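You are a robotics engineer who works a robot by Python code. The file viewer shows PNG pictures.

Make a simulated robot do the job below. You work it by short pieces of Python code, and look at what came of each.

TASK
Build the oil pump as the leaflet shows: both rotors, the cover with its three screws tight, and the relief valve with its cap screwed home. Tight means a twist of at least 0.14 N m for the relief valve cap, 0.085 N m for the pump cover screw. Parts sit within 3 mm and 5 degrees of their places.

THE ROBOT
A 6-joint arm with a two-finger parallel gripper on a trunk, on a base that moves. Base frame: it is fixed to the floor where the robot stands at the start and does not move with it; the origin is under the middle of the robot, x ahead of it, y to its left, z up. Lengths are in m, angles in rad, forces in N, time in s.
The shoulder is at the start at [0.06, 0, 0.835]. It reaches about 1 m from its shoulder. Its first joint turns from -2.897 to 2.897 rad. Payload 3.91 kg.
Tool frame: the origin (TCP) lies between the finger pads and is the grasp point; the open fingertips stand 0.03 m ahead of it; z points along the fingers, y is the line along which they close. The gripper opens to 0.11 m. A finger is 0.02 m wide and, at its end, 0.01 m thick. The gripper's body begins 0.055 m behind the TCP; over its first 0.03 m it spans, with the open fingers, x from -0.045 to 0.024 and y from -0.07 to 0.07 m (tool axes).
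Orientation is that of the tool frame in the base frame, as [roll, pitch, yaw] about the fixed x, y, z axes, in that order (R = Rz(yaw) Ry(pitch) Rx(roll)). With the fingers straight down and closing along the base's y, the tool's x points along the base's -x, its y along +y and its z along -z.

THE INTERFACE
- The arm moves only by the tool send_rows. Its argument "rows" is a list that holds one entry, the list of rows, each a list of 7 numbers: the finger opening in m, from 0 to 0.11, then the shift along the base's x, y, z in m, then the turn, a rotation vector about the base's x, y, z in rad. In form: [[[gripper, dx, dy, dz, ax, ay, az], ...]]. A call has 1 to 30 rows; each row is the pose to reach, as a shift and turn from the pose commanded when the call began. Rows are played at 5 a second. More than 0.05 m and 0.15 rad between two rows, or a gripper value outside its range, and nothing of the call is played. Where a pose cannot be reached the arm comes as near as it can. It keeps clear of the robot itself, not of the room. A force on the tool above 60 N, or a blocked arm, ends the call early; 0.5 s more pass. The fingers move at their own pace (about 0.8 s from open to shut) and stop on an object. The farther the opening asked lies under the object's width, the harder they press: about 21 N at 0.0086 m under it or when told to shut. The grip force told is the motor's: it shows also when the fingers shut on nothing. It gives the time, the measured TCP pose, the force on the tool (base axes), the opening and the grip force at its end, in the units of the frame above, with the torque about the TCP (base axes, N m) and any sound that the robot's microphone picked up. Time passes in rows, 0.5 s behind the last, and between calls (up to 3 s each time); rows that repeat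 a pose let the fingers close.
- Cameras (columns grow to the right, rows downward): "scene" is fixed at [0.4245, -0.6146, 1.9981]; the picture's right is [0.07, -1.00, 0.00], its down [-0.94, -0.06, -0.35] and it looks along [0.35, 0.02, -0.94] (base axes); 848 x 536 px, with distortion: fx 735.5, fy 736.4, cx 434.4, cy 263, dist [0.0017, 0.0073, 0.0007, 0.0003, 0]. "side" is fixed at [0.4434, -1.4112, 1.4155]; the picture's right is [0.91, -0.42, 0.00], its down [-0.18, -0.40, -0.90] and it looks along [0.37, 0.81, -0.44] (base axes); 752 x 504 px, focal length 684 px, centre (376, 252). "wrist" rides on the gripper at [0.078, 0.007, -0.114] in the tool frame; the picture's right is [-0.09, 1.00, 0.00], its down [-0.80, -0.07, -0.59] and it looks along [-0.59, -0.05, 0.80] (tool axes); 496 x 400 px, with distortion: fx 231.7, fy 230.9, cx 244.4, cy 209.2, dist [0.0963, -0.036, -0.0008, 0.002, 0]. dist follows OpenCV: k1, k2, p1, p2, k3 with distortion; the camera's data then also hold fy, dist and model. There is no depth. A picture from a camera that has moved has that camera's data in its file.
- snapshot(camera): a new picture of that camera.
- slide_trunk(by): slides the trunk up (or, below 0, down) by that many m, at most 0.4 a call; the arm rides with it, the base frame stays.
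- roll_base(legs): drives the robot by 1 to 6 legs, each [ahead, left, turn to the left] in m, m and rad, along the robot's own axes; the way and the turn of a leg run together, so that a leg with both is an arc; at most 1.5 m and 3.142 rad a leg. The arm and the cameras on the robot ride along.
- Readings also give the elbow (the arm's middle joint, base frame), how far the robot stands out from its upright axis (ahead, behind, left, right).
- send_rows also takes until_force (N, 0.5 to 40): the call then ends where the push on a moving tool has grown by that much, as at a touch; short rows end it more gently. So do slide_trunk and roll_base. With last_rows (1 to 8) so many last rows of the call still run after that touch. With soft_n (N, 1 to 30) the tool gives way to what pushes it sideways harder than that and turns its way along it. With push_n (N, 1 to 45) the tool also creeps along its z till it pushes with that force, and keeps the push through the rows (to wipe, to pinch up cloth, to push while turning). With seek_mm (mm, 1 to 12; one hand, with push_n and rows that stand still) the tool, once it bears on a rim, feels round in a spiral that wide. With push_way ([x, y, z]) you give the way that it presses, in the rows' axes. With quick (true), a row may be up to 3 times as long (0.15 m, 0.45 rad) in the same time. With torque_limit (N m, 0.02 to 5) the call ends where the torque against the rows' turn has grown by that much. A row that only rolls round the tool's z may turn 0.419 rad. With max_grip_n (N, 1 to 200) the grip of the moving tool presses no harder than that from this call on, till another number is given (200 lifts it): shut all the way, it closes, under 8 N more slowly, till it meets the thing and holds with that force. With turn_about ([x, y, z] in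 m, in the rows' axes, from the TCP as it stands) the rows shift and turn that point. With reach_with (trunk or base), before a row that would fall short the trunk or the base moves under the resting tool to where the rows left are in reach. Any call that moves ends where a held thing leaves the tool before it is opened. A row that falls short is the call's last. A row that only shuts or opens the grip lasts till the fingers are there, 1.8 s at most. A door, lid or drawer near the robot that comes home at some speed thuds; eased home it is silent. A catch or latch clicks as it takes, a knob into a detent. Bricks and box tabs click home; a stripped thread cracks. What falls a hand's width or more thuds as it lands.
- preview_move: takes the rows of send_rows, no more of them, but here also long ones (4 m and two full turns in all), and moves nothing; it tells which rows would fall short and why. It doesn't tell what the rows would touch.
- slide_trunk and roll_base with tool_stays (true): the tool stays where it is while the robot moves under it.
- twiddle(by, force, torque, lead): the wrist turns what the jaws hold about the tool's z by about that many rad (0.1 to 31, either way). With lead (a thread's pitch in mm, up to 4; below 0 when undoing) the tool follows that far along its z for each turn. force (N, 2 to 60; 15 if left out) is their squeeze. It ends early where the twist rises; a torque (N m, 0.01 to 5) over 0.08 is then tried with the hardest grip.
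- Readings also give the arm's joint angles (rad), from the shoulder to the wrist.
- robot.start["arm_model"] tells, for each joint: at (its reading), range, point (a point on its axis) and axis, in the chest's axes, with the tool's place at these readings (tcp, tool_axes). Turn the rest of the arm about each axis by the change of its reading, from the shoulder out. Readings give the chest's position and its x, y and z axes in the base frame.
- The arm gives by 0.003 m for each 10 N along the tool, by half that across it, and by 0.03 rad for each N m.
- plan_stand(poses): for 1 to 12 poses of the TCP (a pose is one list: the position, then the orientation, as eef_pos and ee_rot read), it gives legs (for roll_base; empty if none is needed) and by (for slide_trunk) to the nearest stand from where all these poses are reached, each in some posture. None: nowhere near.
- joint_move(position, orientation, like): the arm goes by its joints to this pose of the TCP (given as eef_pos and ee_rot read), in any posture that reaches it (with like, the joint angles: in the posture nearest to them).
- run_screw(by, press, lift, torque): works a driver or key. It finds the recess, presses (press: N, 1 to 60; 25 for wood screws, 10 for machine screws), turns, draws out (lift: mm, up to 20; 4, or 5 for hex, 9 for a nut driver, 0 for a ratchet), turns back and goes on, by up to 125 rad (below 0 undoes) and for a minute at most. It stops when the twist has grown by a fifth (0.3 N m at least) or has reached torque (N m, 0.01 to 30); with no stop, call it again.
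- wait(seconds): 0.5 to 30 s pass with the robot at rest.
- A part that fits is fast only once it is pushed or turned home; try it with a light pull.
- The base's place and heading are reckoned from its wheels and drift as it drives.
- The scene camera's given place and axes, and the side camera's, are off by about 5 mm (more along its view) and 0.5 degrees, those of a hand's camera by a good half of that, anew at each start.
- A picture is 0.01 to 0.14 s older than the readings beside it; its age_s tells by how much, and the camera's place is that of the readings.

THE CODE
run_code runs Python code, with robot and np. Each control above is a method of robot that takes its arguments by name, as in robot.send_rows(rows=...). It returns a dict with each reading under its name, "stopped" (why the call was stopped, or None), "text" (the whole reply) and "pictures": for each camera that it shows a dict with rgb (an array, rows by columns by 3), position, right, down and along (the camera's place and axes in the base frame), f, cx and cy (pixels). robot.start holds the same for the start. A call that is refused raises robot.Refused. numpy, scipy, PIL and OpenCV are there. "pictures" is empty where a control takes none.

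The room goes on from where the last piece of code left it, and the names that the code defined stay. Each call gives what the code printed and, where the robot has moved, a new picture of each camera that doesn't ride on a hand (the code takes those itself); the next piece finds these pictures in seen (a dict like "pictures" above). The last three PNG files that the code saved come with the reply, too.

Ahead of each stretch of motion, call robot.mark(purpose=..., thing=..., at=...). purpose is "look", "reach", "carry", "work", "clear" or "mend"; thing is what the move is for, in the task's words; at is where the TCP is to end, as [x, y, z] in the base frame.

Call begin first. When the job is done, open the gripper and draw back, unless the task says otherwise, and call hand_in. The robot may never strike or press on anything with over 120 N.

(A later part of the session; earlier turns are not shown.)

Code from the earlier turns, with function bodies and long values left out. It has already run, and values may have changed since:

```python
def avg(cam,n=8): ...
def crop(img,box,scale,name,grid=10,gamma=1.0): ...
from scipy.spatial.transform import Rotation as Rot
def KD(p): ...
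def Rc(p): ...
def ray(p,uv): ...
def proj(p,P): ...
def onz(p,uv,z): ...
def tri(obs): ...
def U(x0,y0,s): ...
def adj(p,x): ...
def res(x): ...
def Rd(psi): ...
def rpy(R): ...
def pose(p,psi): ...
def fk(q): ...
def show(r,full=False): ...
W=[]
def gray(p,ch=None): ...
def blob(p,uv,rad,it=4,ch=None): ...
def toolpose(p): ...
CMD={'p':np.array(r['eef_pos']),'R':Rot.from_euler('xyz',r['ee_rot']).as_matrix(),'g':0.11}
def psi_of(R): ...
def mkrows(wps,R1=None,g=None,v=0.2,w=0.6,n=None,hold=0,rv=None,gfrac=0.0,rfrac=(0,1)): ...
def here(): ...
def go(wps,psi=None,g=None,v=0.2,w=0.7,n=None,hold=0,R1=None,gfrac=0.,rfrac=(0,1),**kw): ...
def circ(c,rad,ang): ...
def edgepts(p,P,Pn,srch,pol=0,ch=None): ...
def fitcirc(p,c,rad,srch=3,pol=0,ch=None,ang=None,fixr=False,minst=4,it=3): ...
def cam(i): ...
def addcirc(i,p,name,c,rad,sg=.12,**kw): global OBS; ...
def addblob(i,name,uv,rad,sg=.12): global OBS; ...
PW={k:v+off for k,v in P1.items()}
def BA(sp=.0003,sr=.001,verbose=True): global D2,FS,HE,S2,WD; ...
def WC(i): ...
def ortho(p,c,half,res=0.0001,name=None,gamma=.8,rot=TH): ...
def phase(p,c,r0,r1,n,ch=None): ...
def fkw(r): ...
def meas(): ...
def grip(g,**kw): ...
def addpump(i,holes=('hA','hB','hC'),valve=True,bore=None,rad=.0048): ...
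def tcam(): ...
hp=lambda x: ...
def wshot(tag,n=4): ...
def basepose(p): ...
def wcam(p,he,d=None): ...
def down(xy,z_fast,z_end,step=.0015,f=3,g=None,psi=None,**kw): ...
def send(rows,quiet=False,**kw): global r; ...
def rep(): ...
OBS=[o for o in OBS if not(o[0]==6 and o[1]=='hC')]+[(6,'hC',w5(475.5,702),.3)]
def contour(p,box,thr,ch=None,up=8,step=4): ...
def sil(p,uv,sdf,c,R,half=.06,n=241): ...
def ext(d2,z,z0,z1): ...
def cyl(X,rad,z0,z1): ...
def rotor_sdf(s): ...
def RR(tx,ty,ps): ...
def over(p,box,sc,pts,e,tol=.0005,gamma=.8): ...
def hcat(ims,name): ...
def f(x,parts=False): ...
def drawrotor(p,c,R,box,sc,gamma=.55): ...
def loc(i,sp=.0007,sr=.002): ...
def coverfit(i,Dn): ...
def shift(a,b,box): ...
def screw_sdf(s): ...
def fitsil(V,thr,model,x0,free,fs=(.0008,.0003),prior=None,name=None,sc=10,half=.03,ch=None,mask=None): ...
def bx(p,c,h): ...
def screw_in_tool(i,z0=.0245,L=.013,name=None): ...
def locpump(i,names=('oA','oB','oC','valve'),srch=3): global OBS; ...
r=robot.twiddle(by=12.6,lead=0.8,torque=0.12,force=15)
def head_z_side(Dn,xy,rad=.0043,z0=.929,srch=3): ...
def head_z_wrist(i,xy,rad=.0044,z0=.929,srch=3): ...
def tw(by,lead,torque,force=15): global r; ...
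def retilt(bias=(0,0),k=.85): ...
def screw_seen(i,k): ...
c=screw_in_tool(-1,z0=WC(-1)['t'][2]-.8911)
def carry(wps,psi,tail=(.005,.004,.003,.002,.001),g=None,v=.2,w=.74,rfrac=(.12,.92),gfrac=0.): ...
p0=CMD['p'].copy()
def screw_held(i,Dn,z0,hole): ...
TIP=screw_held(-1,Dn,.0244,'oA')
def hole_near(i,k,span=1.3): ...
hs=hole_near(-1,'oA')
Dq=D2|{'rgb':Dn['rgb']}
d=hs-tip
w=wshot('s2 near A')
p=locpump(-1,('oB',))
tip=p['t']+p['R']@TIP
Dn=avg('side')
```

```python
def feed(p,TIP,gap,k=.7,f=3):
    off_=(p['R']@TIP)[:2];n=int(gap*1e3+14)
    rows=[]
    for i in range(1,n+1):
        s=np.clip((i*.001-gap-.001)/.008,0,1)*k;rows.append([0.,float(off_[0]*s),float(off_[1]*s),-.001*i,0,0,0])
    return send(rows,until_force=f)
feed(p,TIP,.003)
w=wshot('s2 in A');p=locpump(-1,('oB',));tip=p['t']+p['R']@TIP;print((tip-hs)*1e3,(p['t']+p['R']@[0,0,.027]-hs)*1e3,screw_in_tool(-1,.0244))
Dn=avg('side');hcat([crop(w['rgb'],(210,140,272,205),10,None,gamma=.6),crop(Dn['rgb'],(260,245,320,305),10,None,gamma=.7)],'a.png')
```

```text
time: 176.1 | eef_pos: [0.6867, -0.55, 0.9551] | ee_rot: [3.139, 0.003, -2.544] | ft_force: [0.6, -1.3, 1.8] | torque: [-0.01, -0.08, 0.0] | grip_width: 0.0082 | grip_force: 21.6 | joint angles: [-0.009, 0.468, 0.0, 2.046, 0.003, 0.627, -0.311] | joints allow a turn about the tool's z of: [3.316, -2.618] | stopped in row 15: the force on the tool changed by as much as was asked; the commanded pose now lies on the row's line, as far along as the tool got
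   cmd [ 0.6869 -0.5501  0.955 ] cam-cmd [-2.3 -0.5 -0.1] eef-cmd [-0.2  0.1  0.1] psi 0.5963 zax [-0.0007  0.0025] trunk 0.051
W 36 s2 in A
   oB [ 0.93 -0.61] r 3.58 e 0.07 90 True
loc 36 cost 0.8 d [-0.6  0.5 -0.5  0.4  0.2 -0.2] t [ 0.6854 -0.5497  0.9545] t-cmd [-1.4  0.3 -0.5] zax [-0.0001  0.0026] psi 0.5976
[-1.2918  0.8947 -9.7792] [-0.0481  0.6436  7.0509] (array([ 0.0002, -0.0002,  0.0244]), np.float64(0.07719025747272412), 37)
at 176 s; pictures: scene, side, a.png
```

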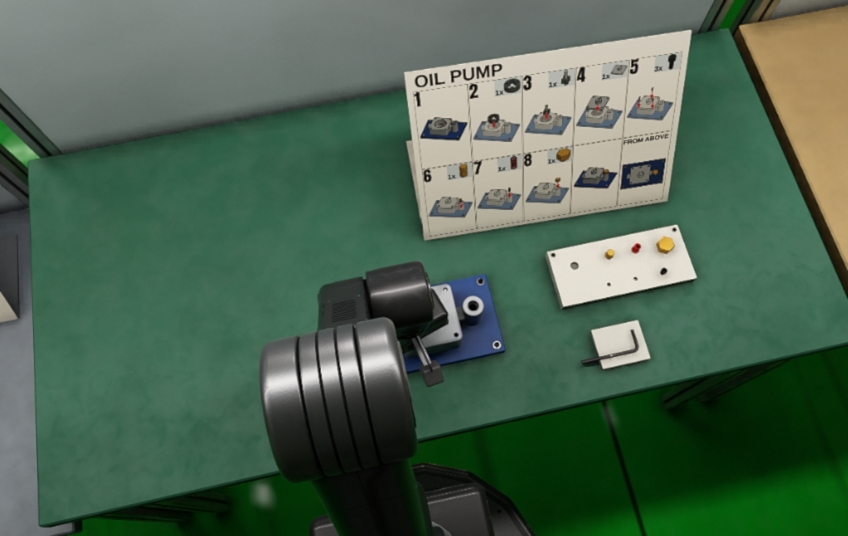

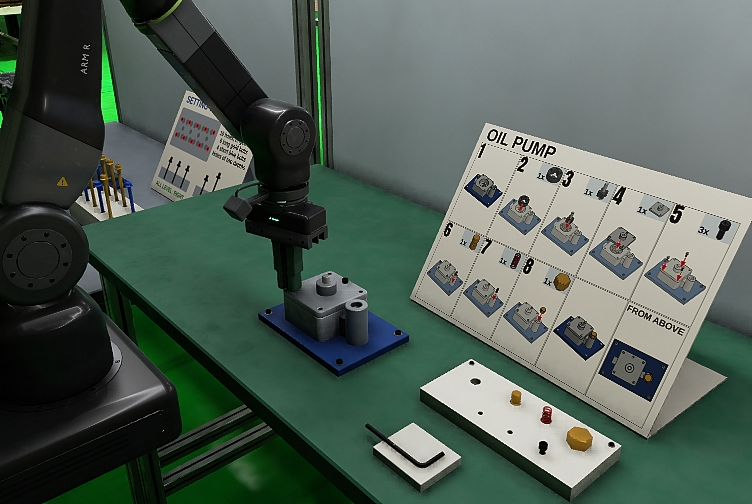

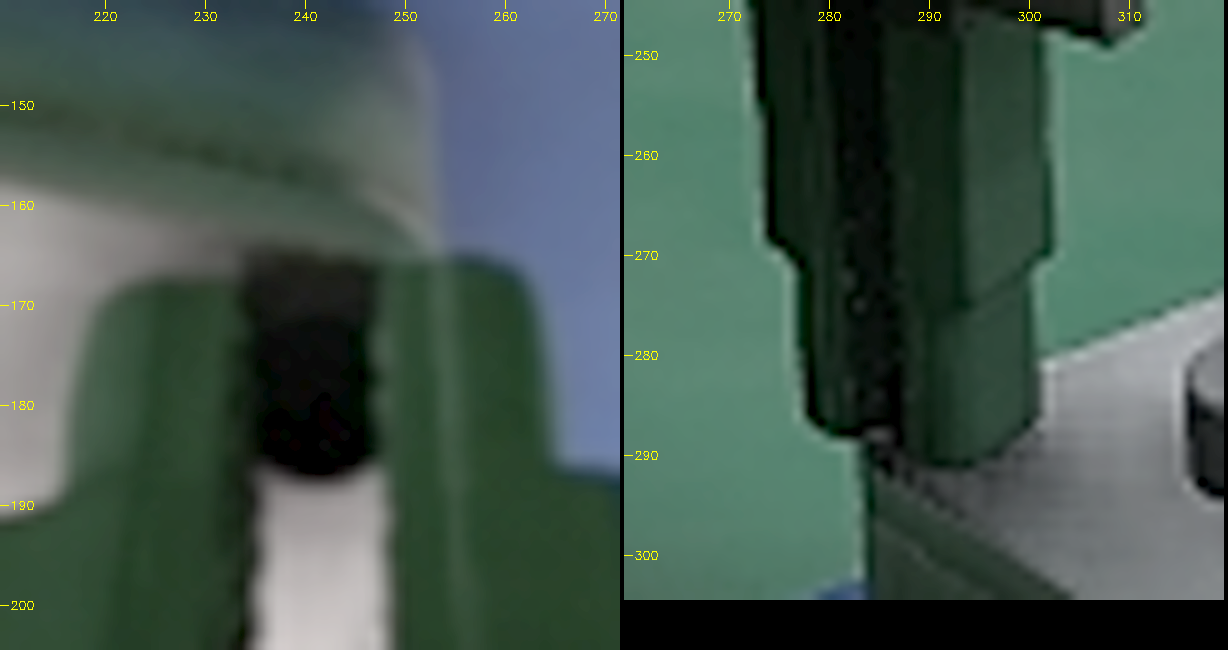

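```python
robot.mark(purpose='work',thing='pump cover screw',at=[0.6857,-0.5503,0.951])
send([[0.,.0003,-.0005,0,0,0,0]])
tw(31,.75,.12)
w=wshot('s2 tw');p=locpump(-1,('oB','valve'))
Dn=avg('side');hcat([crop(w['rgb'],(210,140,272,205),10,None,gamma=.6),crop(Dn['rgb'],(260,245,320,305),10,None,gamma=.7)],'a.png')
print(head_z_wrist(-1,PW['hA'],z0=.927))
```

```text
time: 176.3 | eef_pos: [0.6867, -0.55, 0.9551] | ee_rot: [3.139, 0.003, -2.544] | ft_force: [1.2, -0.2, 1.3] | torque: [0.0, -0.07, 0.03] | grip_width: 0.0082 | grip_force: 20.9 | joint angles: [-0.009, 0.468, 0.0, 2.046, 0.003, 0.627, -0.311] | joints allow a turn about the tool's z of: [3.316, -2.618]
   cmd [ 0.6872 -0.5506  0.955 ] cam-cmd [-2.6  0.  -0.1] eef-cmd [-0.5  0.6  0.1] psi 0.5964 zax [-0.0006  0.0025] trunk 0.051
time: 242.1 | eef_pos: [0.6859, -0.5497, 0.9543] | ee_rot: [3.141, -0.003, -2.791] | ft_force: [0.2, -0.2, 0.4] | mean force: [0.61, -0.15, -0.21] | torque: [0.02, 0.0, -0.01] | grip_width: 0.0157 | grip_force: 0.1 | joint angles: [-0.009, 0.469, 0.0, 2.046, 0.003, 0.628, -0.065] | fingers rolled: 26.424 | strokes: 11
stopped: None
[ 0.6851 -0.5501  0.9541] 0.35018092731288536 [-0.0027  0.0007]
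W 37 s2 tw
   oB [ 1.15 -0.33] r 3.37 e 0.07 90 True
   valve [0.68 0.02] r 8.07 e 0.17 90 False
loc 37 cost 0.8 d [-0.7  0.1 -0.5  0.3  0.3 -0.3] t [ 0.685  -0.5501  0.9536] t-cmd [-2.1  0.5 -0.5] zax [-0.0021  0.0008] psi 0.3498
(np.float64(0.9263239570707389), array([37.6329]))
at 242 s; pictures: scene, side, a.png
```

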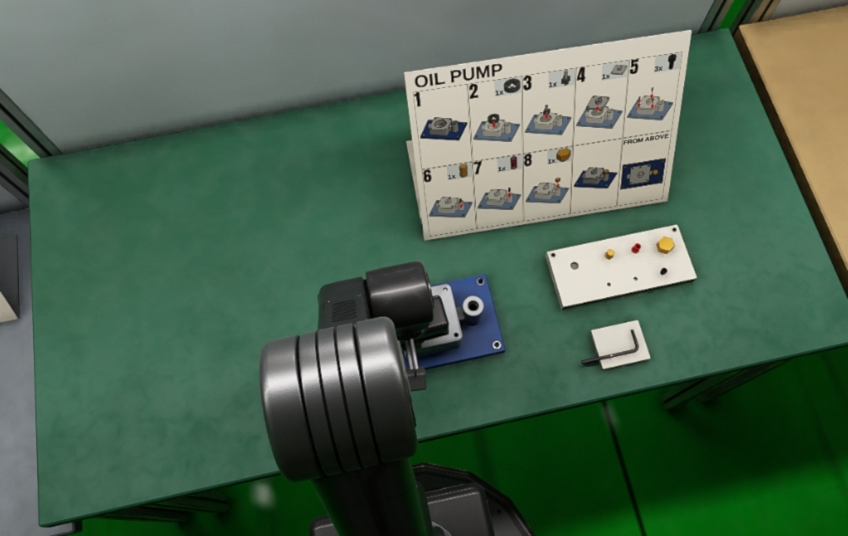

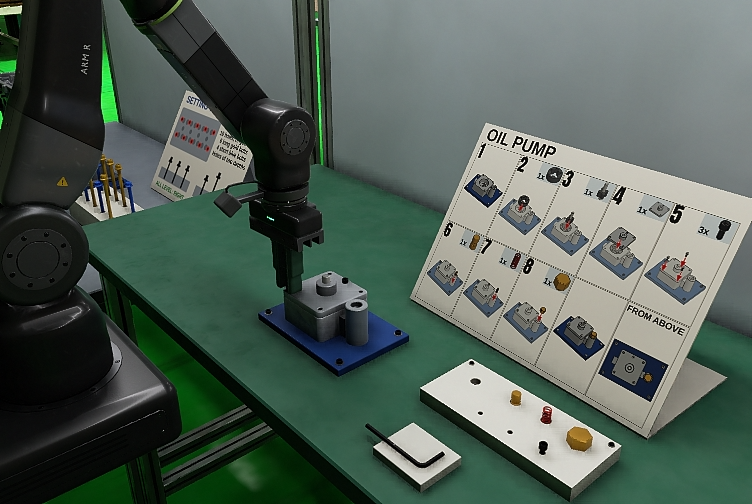

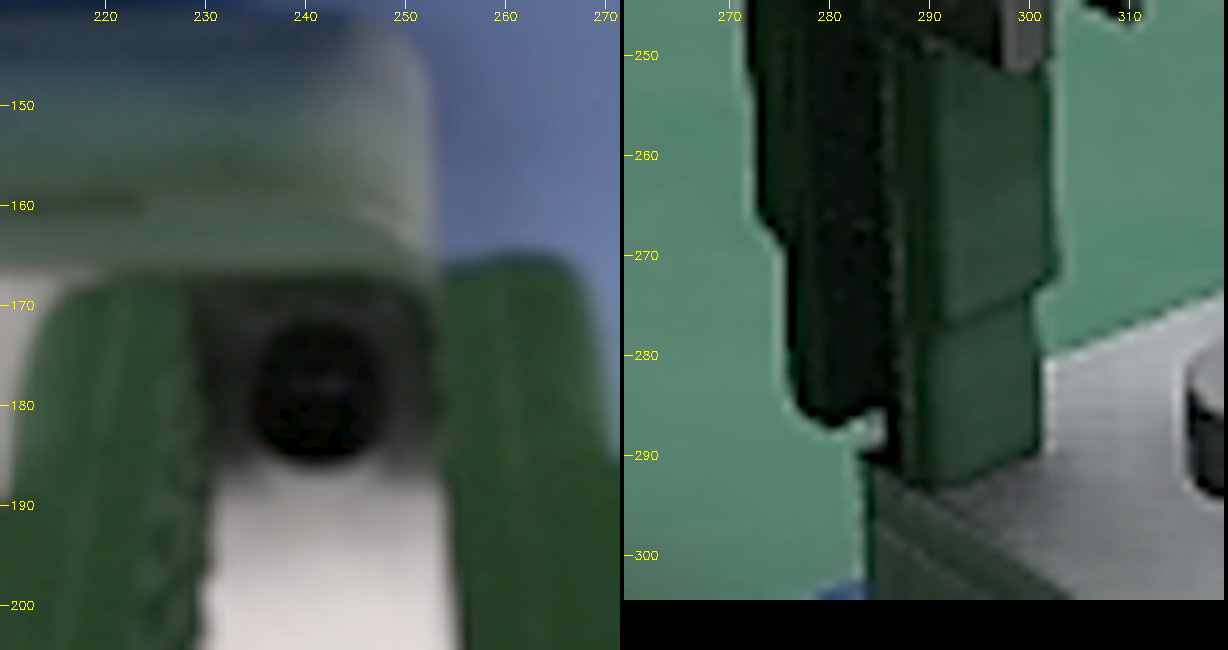

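```python
tw(12,.75,.12)
w=wshot('s2 tw2');p=locpump(-1,('oB','valve'))
Dn=avg('side');hcat([crop(w['rgb'],(210,140,272,205),10,None,gamma=.6),crop(Dn['rgb'],(260,245,320,305),10,None,gamma=.7)],'a.png')
print(head_z_wrist(-1,PW['hA'],z0=.927))
```

```text
time: 294.3 | eef_pos: [0.6854, -0.5499, 0.9509] | ee_rot: [-3.141, -0.004, -0.743] | ft_force: [0.8, 0.3, 0.2] | mean force: [0.81, -0.42, 1.37] | torque: [-0.03, -0.05, -0.01] | grip_width: 0.0166 | grip_force: 0.0 | joint angles: [-0.012, 0.471, 0.0, 2.054, -0.007, 0.613, -2.1] | fingers rolled: 10.193 | strokes: 11 | stopped: it turns too hard, or the strokes slip, at about 0.11 N m
stopped: it turns too hard, or the strokes slip, at about 0.11 N m
[ 0.6853 -0.5505  0.9518] 2.399072867180789 [ 0.0035 -0.0029]
W 38 s2 tw2
   oB [0.68 0.11] r 3.46 e 0.05 90 True
loc 38 cost 0.4 d [-0.6 -0.1  0.1 -0.1  0.1 -0.3] t [ 0.6852 -0.5506  0.9519] t-cmd [-2.  -0.   0.1] zax [ 0.0023 -0.0021] psi 2.3987
(np.float64(0.9235254626483628), array([9.6862]))
at 294 s; pictures: scene, side, a.png
```

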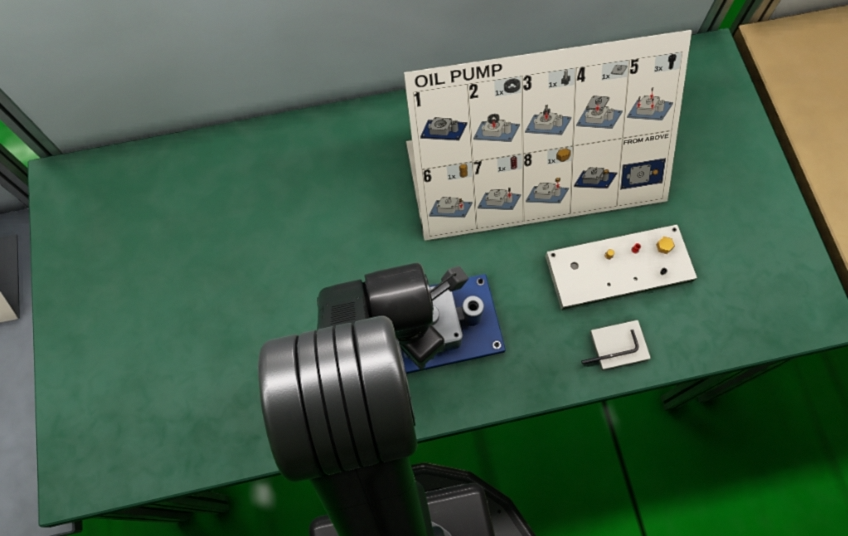

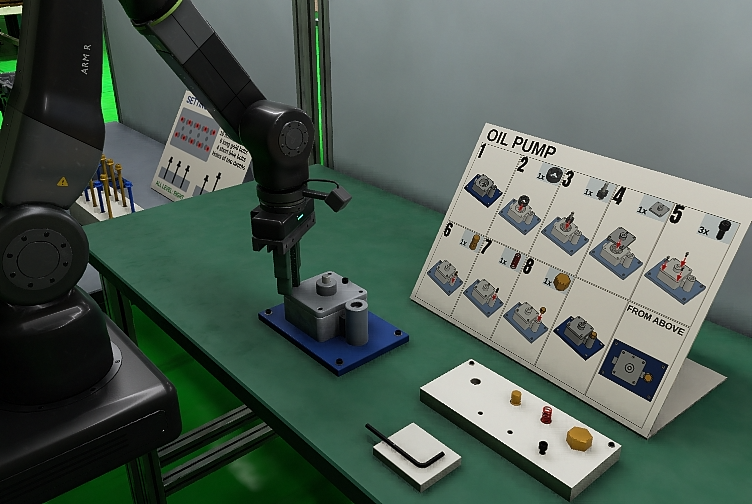

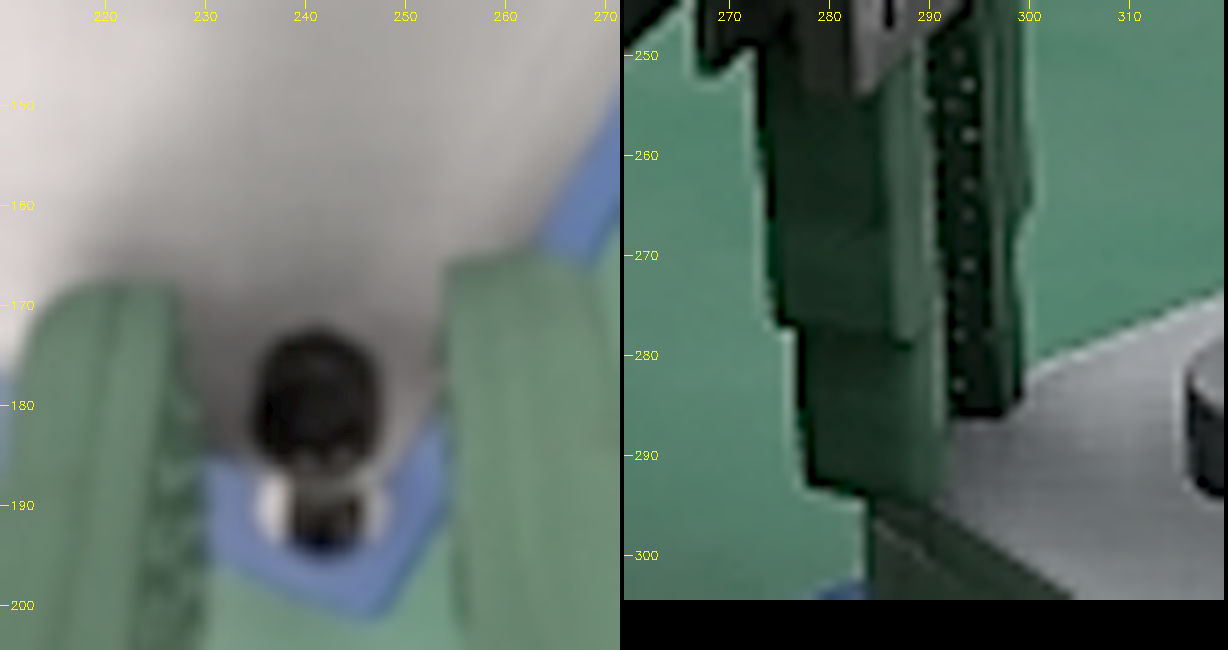

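```python
CMD['p']=np.array([.6853,-.5504,.9518])
robot.mark(purpose='reach',thing='pump cover screw',at=[0.8467,-0.9479,0.915])
p0=CMD['p'].copy()
carry([p0+[0,0,.03],[0.695,-0.585,0.998],[0.77,-0.76,0.985],[0.84,-0.93,0.955],[0.8467,-0.9479,0.928]],psi=.29,g=.02,tail=(.004,.003,.001),rfrac=(.06,.97),gfrac=.02)
w=wshot('over s3');Sn=avg('scene');Dn=avg('side')
crop(Dn['rgb'],(270,260,385,350),9,'c.png',gamma=.7)
def headfit(k,extra=()):
    c=np.r_[PW[k][:2],.9265]
    V=[(q,bx(q,c-[0,0,.003],h)) for q,h in [(WC(i),11) for i in extra]+[(D2|{'rgb':Dn['rgb']},7),(S2|{'rgb':Sn['rgb']},6)]]
    x=fitsil(V,20,lambda s:(lambda X:cyl(X,s[0]-.0004,-s[1]+.0004,-.0004)-.0004),np.r_[c,0,0,0,.0045,.006],[0,1,2,6,7],name='a.png',sc=20);print(k,x)
headfit('hA',(38,))
d=screw_seen(-1,'s3');print(d)
```

```text
time: 299.1 | eef_pos: [0.8476, -0.9477, 0.9292] | ee_rot: [-3.14, -0.002, -2.851] | ft_force: [0.6, -0.2, -0.7] | torque: [0.0, 0.01, 0.02] | grip_width: 0.0198 | grip_force: 0.0 | joint angles: [0.822, 0.956, 0.0, 1.155, -0.002, 1.03, -0.827] | joints allow a turn about the tool's z of: [3.84, -2.094]
   cmd [ 0.8467 -0.9479  0.928 ] cam-cmd [ 0.1 -1.7  2.3] eef-cmd [0.9 0.2 1.2] psi 0.2893 zax [-0.0018  0.0008] trunk 0.051
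W 39 over s3
hA [ 0.685  -0.5476  0.9242  0.      0.      0.      0.0062  0.0065]
s3 [ 0.8475 -0.9475  0.8911] t [ 0.847  -0.9484  0.9292] t-cmd [ 0.0003 -0.0005  0.0012]
[ 0.0005  0.0009 -0.0381]
at 299 s; pictures: scene, side, c.png, a.png
```

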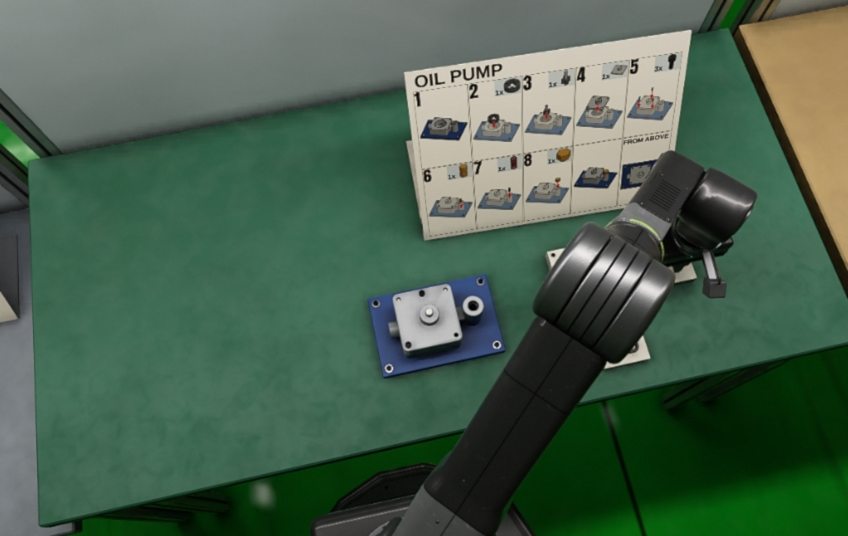

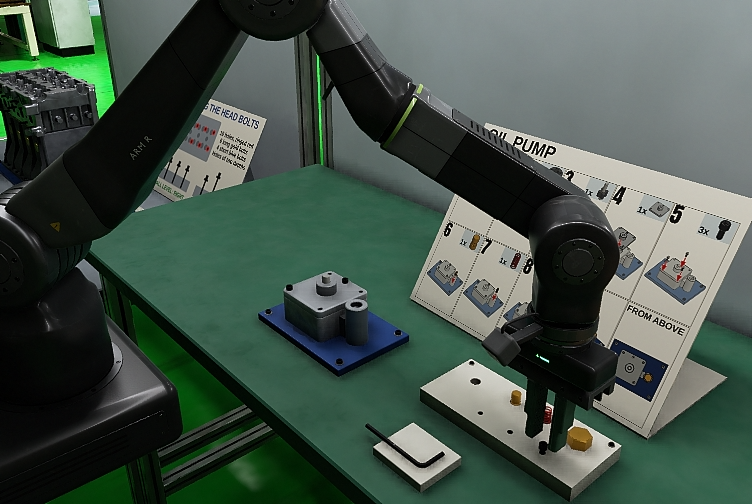

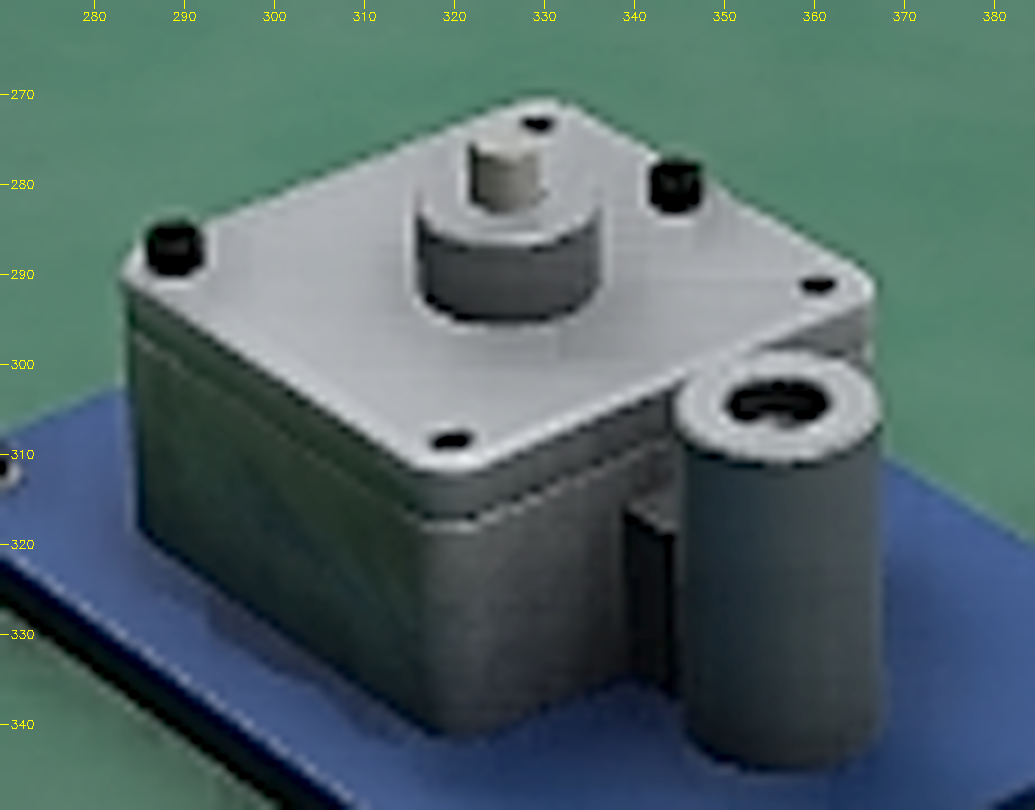

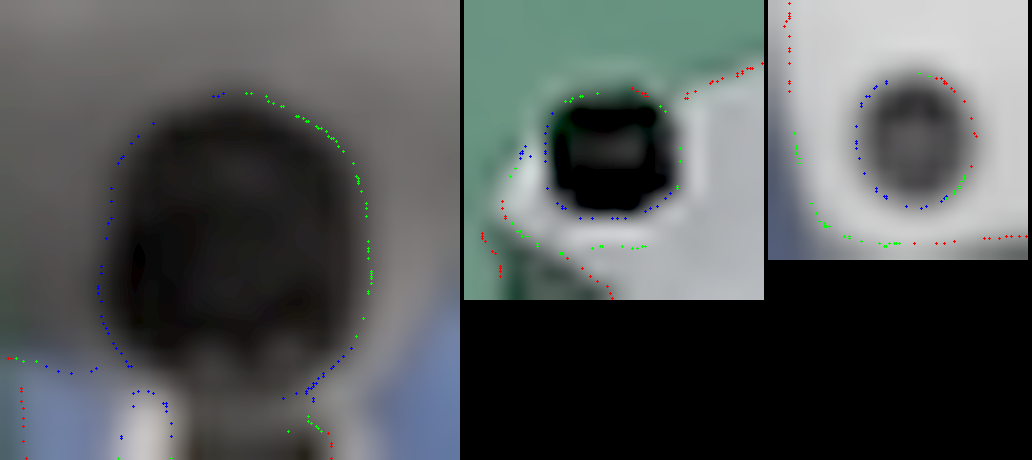

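```python
print(head_z_side(Dn,PW['hA']+[0,.0003,0],z0=.927),head_z_side(Dn,PW['hC']+[0,.0003,0],z0=.927))
Dq=D2|{'rgb':Dn['rgb']};Sq=S2|{'rgb':Sn['rgb']}
print('oB now',onz(Sq,blob(Sq,proj(Sq,PW['oB']),3.8),PW['oB'][2])-PW['oB'],blob(Dq,proj(Dq,PW['oB']),3.3)-proj(Dq,PW['oB']))
go(np.r_[CMD['p'][:2]+d[:2],0.9150],psi=.29,g=.02,v=.04)
w=wshot('s3 pre');c=screw_in_tool(-1,z0=WC(-1)['t'][2]-.8911);print(c)
if abs(c[0][1]+.0001)>.0004 or abs(c[0][0])>.0008:
    dd=CMD['R']@[c[0][0],c[0][1]+.0001,0];send([[.02,float(dd[0]),float(dd[1]),0,0,0,0]]*2)
    w=wshot('s3 pre2');c=screw_in_tool(-1,z0=c[0][2]);print(c)
grip(0.0);w=wshot('s3 grip');print(screw_in_tool(-1,z0=c[0][2]));z3=c[0][2]
if .007<r['grip_width']<.01:
    robot.mark(purpose='carry',thing='pump cover screw',at=[0.7073,-0.6211,0.955])
    p0=CMD['p'].copy()
    carry([p0+[0,0,.03],[0.83,-0.91,0.98],[0.755,-0.73,1.0],[0.713,-0.635,0.997],[0.7073,-0.6209,0.971]],psi=.6)
    w=wshot('s3 over B');p=locpump(-1,('valve',))
    Dn=avg('side');TIP=screw_held(-1,Dn,z3,'oB');hs=hole_near(-1,'oB');tip=p['t']+p['R']@TIP;print((tip-hs)*1e3)
    hcat([crop(w['rgb'],(210,140,272,205),10,None,gamma=.6),crop(Dn['rgb'],(290,265,350,325),10,None,gamma=.7)],'a.png')
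```

```text
(np.float64(0.9264988180334255), array([52.0211])) (np.float64(0.9263211661505029), array([48.0459]))
oB now [ 0.0002 -0.0003  0.    ] [0.1532 0.0229]
time: 300.0 | eef_pos: [0.8455, -0.9476, 0.9162] | ee_rot: [-3.14, -0.002, -2.851] | ft_force: [-0.3, 0.3, -0.1] | torque: [0.0, 0.01, 0.01] | grip_width: 0.0198 | grip_force: 0.1 | joint angles: [0.819, 0.972, 0.0, 1.164, -0.002, 1.005, -0.826] | joints allow a turn about the tool's z of: [3.84, -2.094]
   cmd [ 0.8472 -0.947   0.915 ] cam-cmd [-1.8 -0.7  1. ] eef-cmd [-1.7 -0.6  1.2] psi 0.2888 zax [-0.0038 -0.0005] trunk 0.051
W 40 s3 pre
(array([ 0.0002, -0.0007,  0.0247]), np.float64(0.004728063428198308), 40)
time: 300.4 | eef_pos: [0.8469, -0.9487, 0.918] | ee_rot: [-3.14, -0.002, -2.851] | ft_force: [-1.0, 0.4, -0.1] | torque: [-0.02, -0.03, 0.02] | grip_width: 0.0198 | grip_force: 0.0 | joint angles: [0.82, 0.972, 0.0, 1.162, -0.002, 1.007, -0.827] | joints allow a turn about the tool's z of: [3.84, -2.094]
   cmd [ 0.8471 -0.9476  0.915 ] cam-cmd [-0.3 -0.6  2.4] eef-cmd [-0.2 -1.1  3. ] psi 0.2898 zax [-0.0023  0.002 ] trunk 0.051
W 41 s3 pre2
(array([0.0001, 0.0001, 0.0247]), np.float64(0.07203118522411574), 40)
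time: 301.2 | eef_pos: [0.847, -0.9484, 0.9179] | ee_rot: [3.141, -0.004, -2.851] | ft_force: [-0.1, -1.1, -0.1] | mean force: [0.03, -0.02, -0.07] | torque: [-0.04, 0.04, 0.02] | grip_width: 0.0086 | grip_force: 20.9 | joint angles: [0.82, 0.974, 0.0, 1.161, -0.002, 1.009, -0.827] | joints allow a turn about the tool's z of: [3.84, -2.094]
   cmd [ 0.8471 -0.9476  0.915 ] cam-cmd [-0.3 -0.3  2.3] eef-cmd [-0.1 -0.8  2.9] psi 0.2898 zax [-0.0037  0.0028] trunk 0.051
W 42 s3 grip
(array([ 0.0001, -0.0001,  0.0247]), np.float64(0.07887239251783226), 40)
time: 305.8 | eef_pos: [0.7062, -0.6198, 0.9712] | ee_rot: [-3.14, -0.007, -2.548] | ft_force: [-0.6, -0.1, -0.3] | torque: [0.02, 0.04, 0.02] | grip_width: 0.0086 | grip_force: 21.4 | joint angles: [0.206, 0.457, 0.0, 1.97, -0.009, 0.717, -0.513] | joints allow a turn about the tool's z of: [3.491, -2.443]
   cmd [ 0.7073 -0.6209  0.971 ] cam-cmd [-1.2 -0.7  1.7] eef-cmd [-1.1  1.1  0.2] psi 0.5939 zax [-0.0051 -0.0064] trunk 0.051
W 43 s3 over B
   valve [-0.67 -0.12] r 8.13 e 0.23 90 False
Traceback (most recent call last):
  File "code36", line 14, in locpump
    return loc(i)
  File "code28", line 6, in loc
    o=least_squares(f,np.zeros(6),x_scale=1e-3,loss='soft_l1',f_scale=2);WD[i]=o.x;p=WC(i)
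  File "code28", line 5, in <lambda>
    f=lambda d:np.r_[((proj(wcam(W[i],HE,d),X)-uv)/sg[:,None]).ravel(),d[:3]/sp,d[3:]/sr]
                       ~~~~^^^^^^^^^^^^^^^^^^^
  File "code4", line 24, in proj
    return o[0] if np.ndim(P)==1 else o
           ~^^^
IndexError: index 0 is out of bounds for axis 0 with size 0
at 306 s; pictures: scene, side
```

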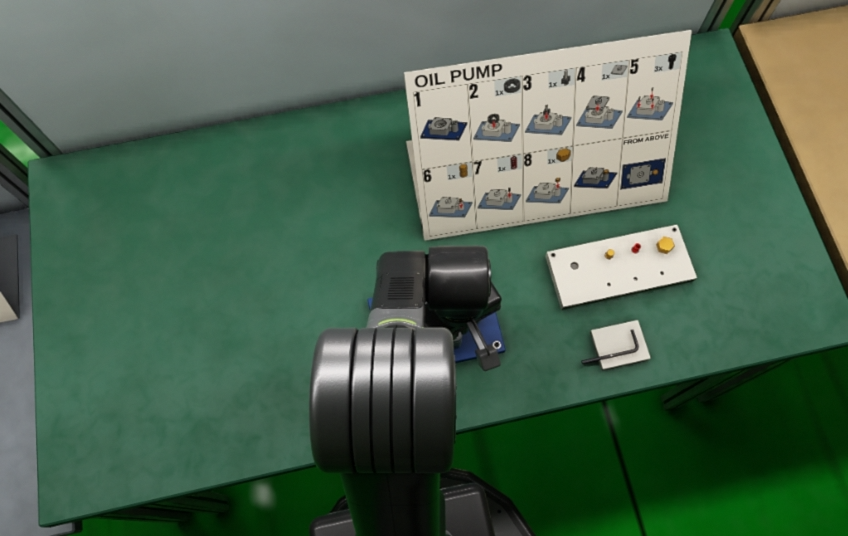

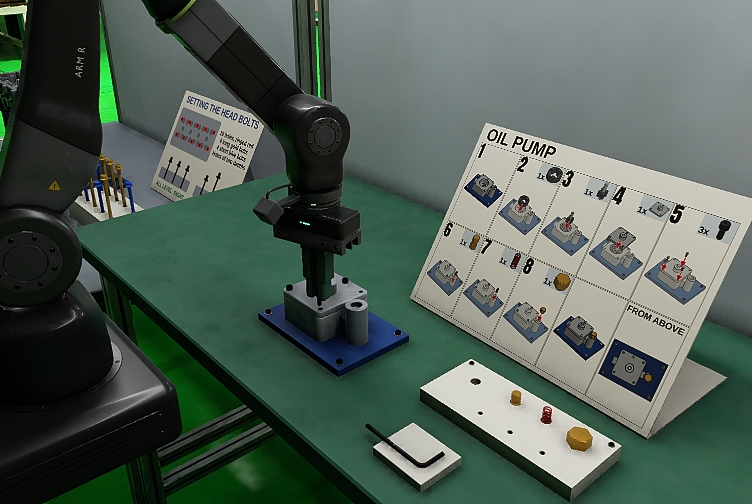

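```python
PW['oB']=PW['oB']+[.0001,-.0002,0]
hs=hole_near(43,'oB');OBS.append((43,'oB',proj(WC(43),hs),.25));p=loc(43)
Dn=avg('side');TIP=screw_held(-1,Dn,.0252,'oB');hs=hole_near(-1,'oB');tip=p['t']+p['R']@TIP;print((tip-hs)*1e3)
hcat([crop(w['rgb'],(210,140,272,205),10,None,gamma=.6),crop(Dn['rgb'],(290,265,350,325),10,None,gamma=.7)],'a.png')
crop(w['rgb'],(0,0,496,260),3,'c.png',grid=20)
```

```text
hole seen [ 0.7071 -0.6216  0.9204] [-0.1393 -0.4822  0.    ] 0.07821047602652766 40
loc 43 cost 0.2 d [ 0.1  0.4  0.1  0.2 -0.   0. ] t [ 0.7066 -0.6203  0.9718] t-cmd [-0.7  0.6  0.8] zax [-0.0035 -0.0039] psi 0.5956
[ 0.7072 -0.6206  0.9466  0.0409  0.011   0.      0.0045  0.0063  0.0027  0.0195]
tip-hole [-0.8485  0.2992  6.6725] in tool [ 0.0002 -0.0003  0.0447]
hole seen [ 0.7072 -0.6212  0.9204] [-0.0104 -0.0365  0.    ] 0.08235700786601244 40
[-0.8381  0.3357  6.6725]
at 306 s; pictures: b.png, a.png, c.png
```

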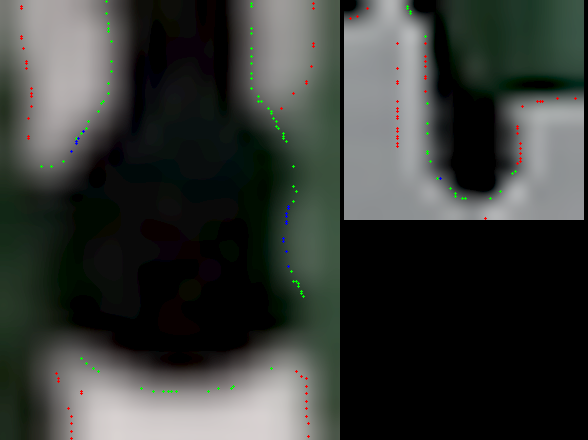

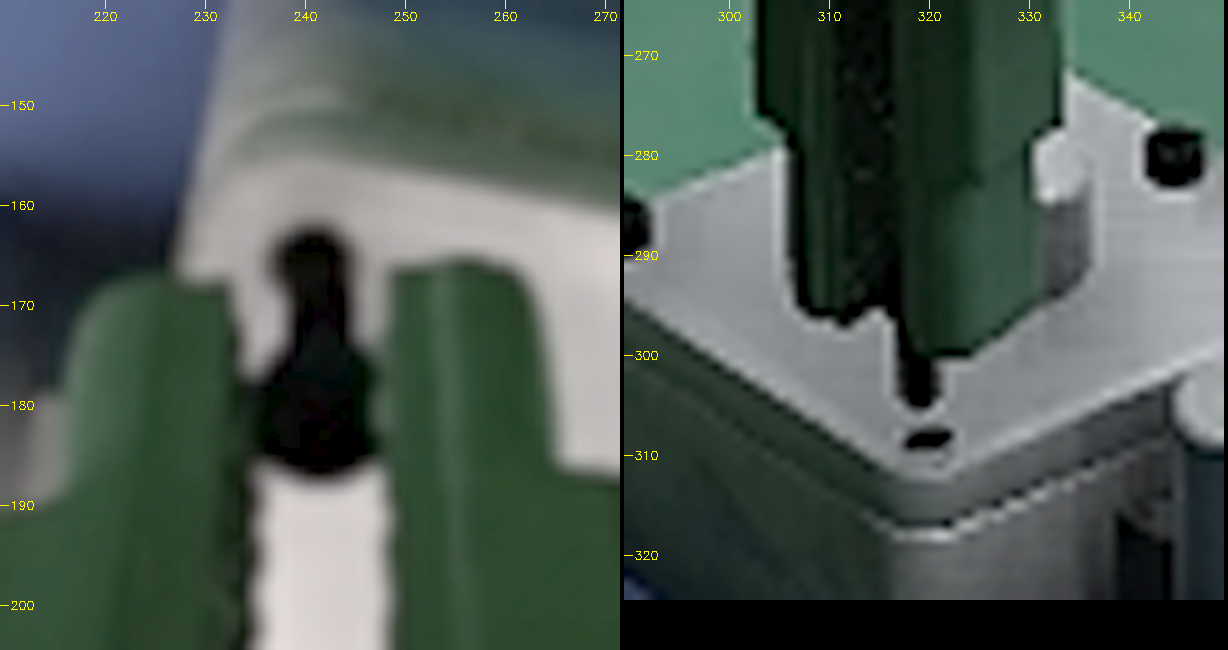

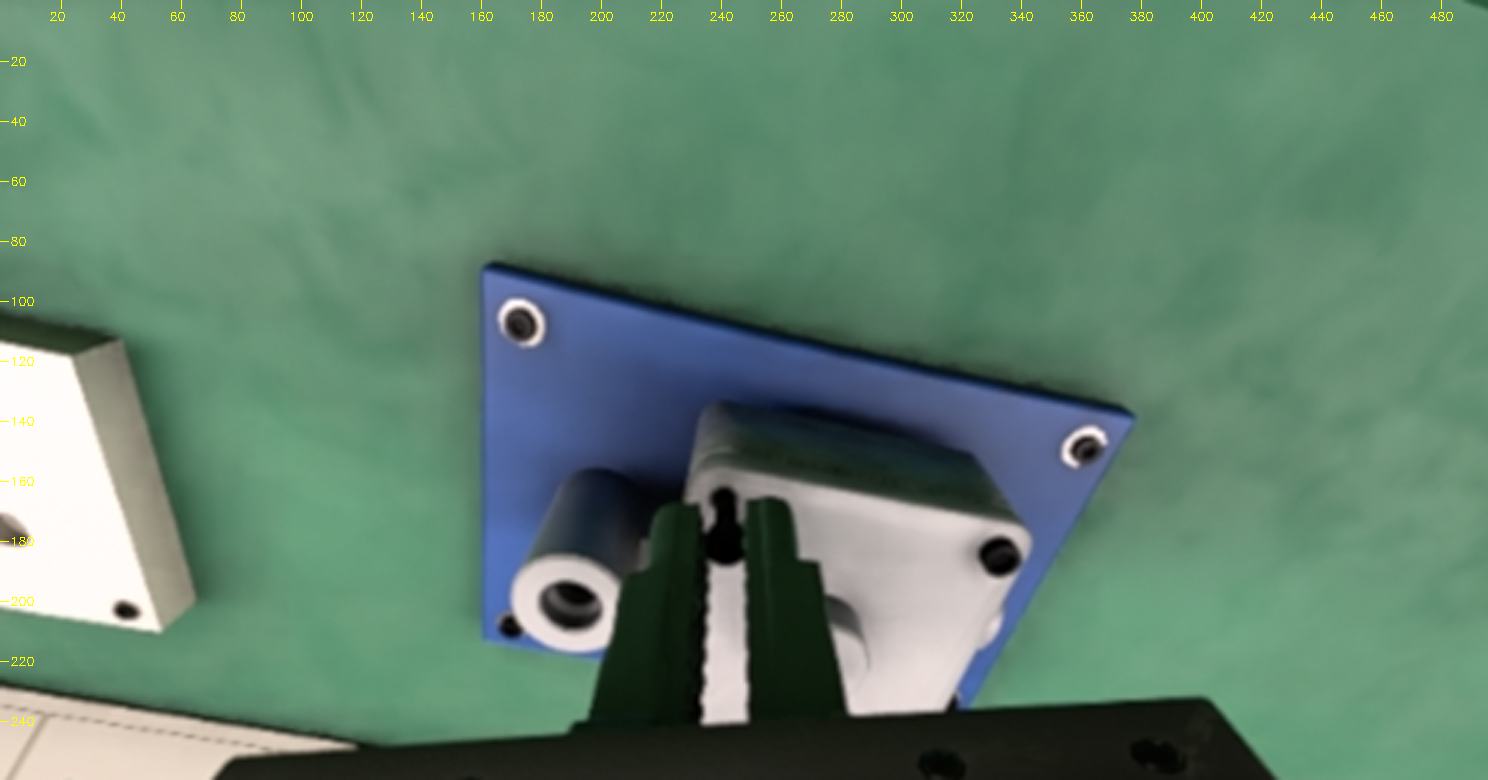

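```python
down(CMD['p'][:2]+[.0007,-.0003],0.9700,0.951,.001,f=3)
w=wshot('s3 in B');print(WC(-1)['t'],screw_in_tool(-1,.0247))
Dn=avg('side');hcat([crop(w['rgb'],(210,140,272,205),10,None,gamma=.6),crop(Dn['rgb'],(290,265,350,325),10,None,gamma=.7)],'a.png')
if r['stopped'] and CMD['p'][2]<.958 and np.hypot(*r['ft_force'][:2])<2.5:
    robot.mark(purpose='work',thing='pump cover screw',at=[0.7072,-0.6211,0.952])
    tw(31,.75,.11)
    if not r['stopped']: tw(12,.75,.11)
    w=wshot('s3 tw')
    Dn=avg('side');hcat([crop(w['rgb'],(210,140,272,205),10,None,gamma=.6),crop(Dn['rgb'],(290,265,350,325),10,None,gamma=.7)],'b.png')
```

```text
time: 309.7 | eef_pos: [0.7078, -0.622, 0.9564] | ee_rot: [-3.14, -0.009, -2.548] | ft_force: [-3.2, 0.5, 1.3] | torque: [0.0, 0.02, 0.0] | grip_width: 0.0086 | grip_force: 21.0 | joint angles: [0.208, 0.501, 0.0, 1.979, -0.009, 0.668, -0.515] | joints allow a turn about the tool's z of: [3.491, -2.443] | stopped in row 17: the force on the tool changed by as much as was asked; the commanded pose now lies on the row's line, as far along as the tool got
   cmd [ 0.708  -0.6212  0.9566] cam-cmd [-1.6 -1.4  0.2] eef-cmd [-0.2 -0.8 -0.2] psi 0.5954 zax [-0.008  -0.0061] trunk 0.051
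W 44 s3 in B
[ 0.7074 -0.622   0.9566] (array([ 0.0002, -0.0002,  0.0247]), np.float64(0.0728184244139082), 40)
at 310 s; pictures: scene, side, a.png
```

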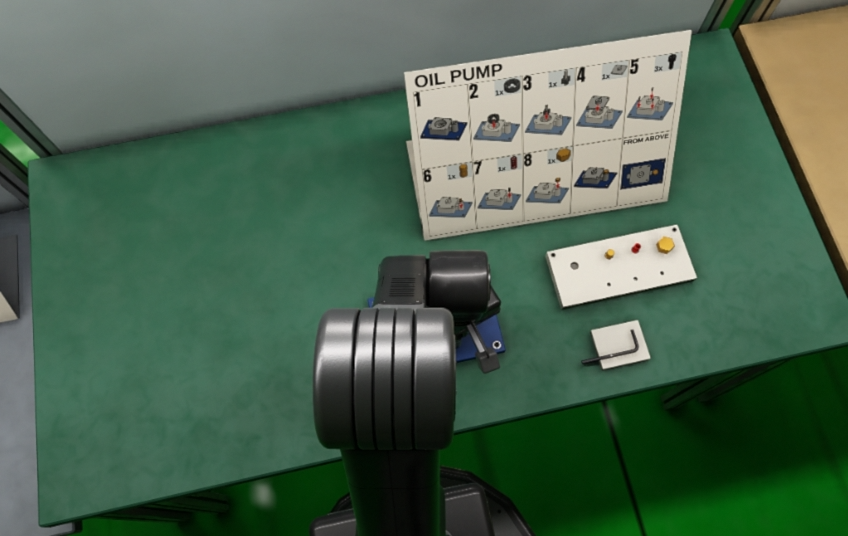

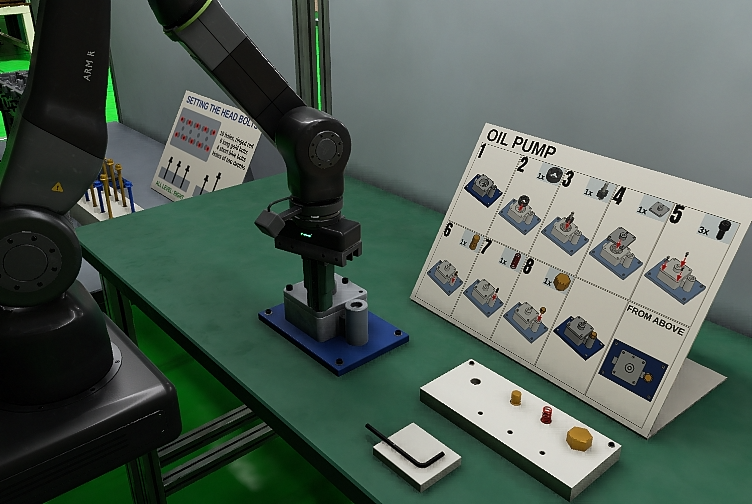

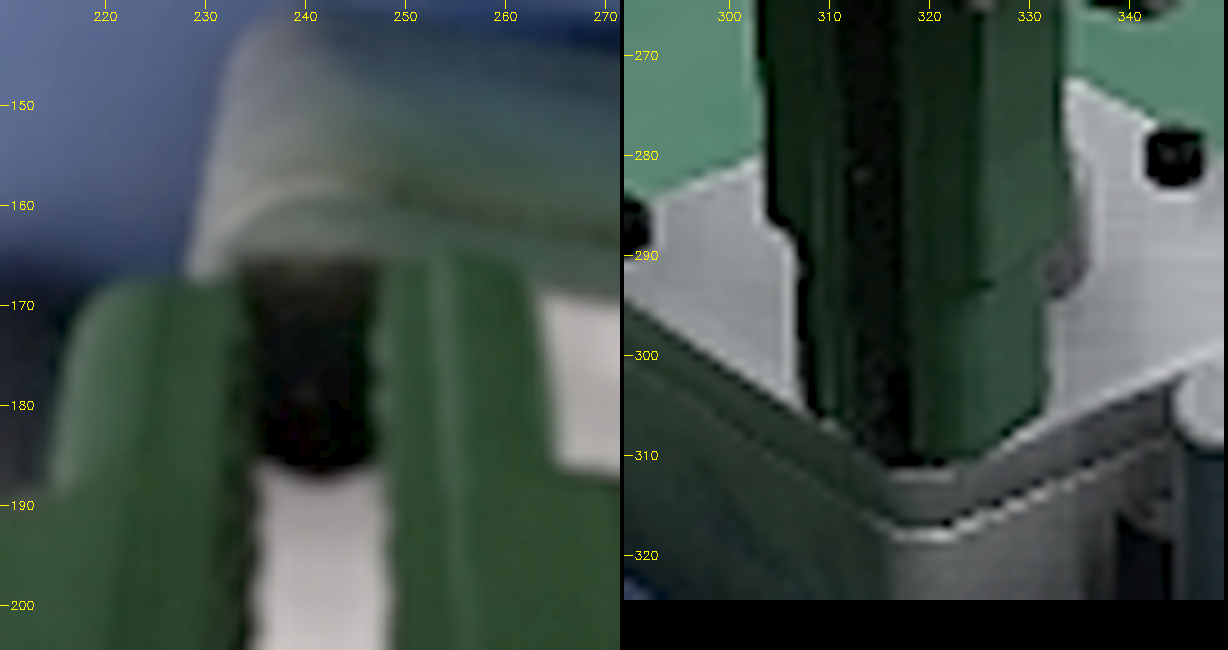

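```python
robot.mark(purpose='work',thing='pump cover screw',at=[0.7072,-0.6211,0.952])
send([[0.,-.0006,.0001,0,.002,-.004,0]]);CMD['R']=Rd(.6)
tw(31,.75,.11)
if not r['stopped']: tw(12,.75,.11)
w=wshot('s3 tw')
Dn=avg('side');hcat([crop(w['rgb'],(210,140,272,205),10,None,gamma=.6),crop(Dn['rgb'],(290,265,350,325),10,None,gamma=.7)],'b.png')
```

```text
time: 310.1 | eef_pos: [0.7076, -0.6222, 0.9564] | ee_rot: [3.139, 0.003, -2.546] | ft_force: [-2.7, 0.7, -0.8] | torque: [-0.04, 0.02, 0.02] | grip_width: 0.0086 | grip_force: 21.2 | joint angles: [0.215, 0.497, 0.0, 1.981, 0.005, 0.663, -0.531] | joints allow a turn about the tool's z of: [3.491, -2.443]
   cmd [ 0.7074 -0.6211  0.9566] cam-cmd [-1.9 -0.  -0.8] eef-cmd [ 0.2 -1.1 -0.2] psi 0.5930 zax [-0.0008  0.0039] trunk 0.051
time: 378.7 | eef_pos: [0.7064, -0.6216, 0.954] | ee_rot: [-3.141, -0.005, -3.034] | ft_force: [-0.8, 0.1, 0.0] | mean force: [0.2, 0.59, 0.69] | torque: [0.0, 0.03, -0.02] | grip_width: 0.0159 | grip_force: 0.0 | joint angles: [0.213, 0.501, 0.0, 1.984, -0.002, 0.66, -0.04] | fingers rolled: 25.395 | strokes: 12 | stopped: it turns too hard, or the strokes slip, at about 0.08 N m
stopped: it turns too hard, or the strokes slip, at about 0.08 N m
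[ 0.7058 -0.6218  0.954 ] 0.10823077377097441 [-0.0058 -0.0009]
W 45 s3 tw
at 379 s; pictures: scene, side, b.png
```

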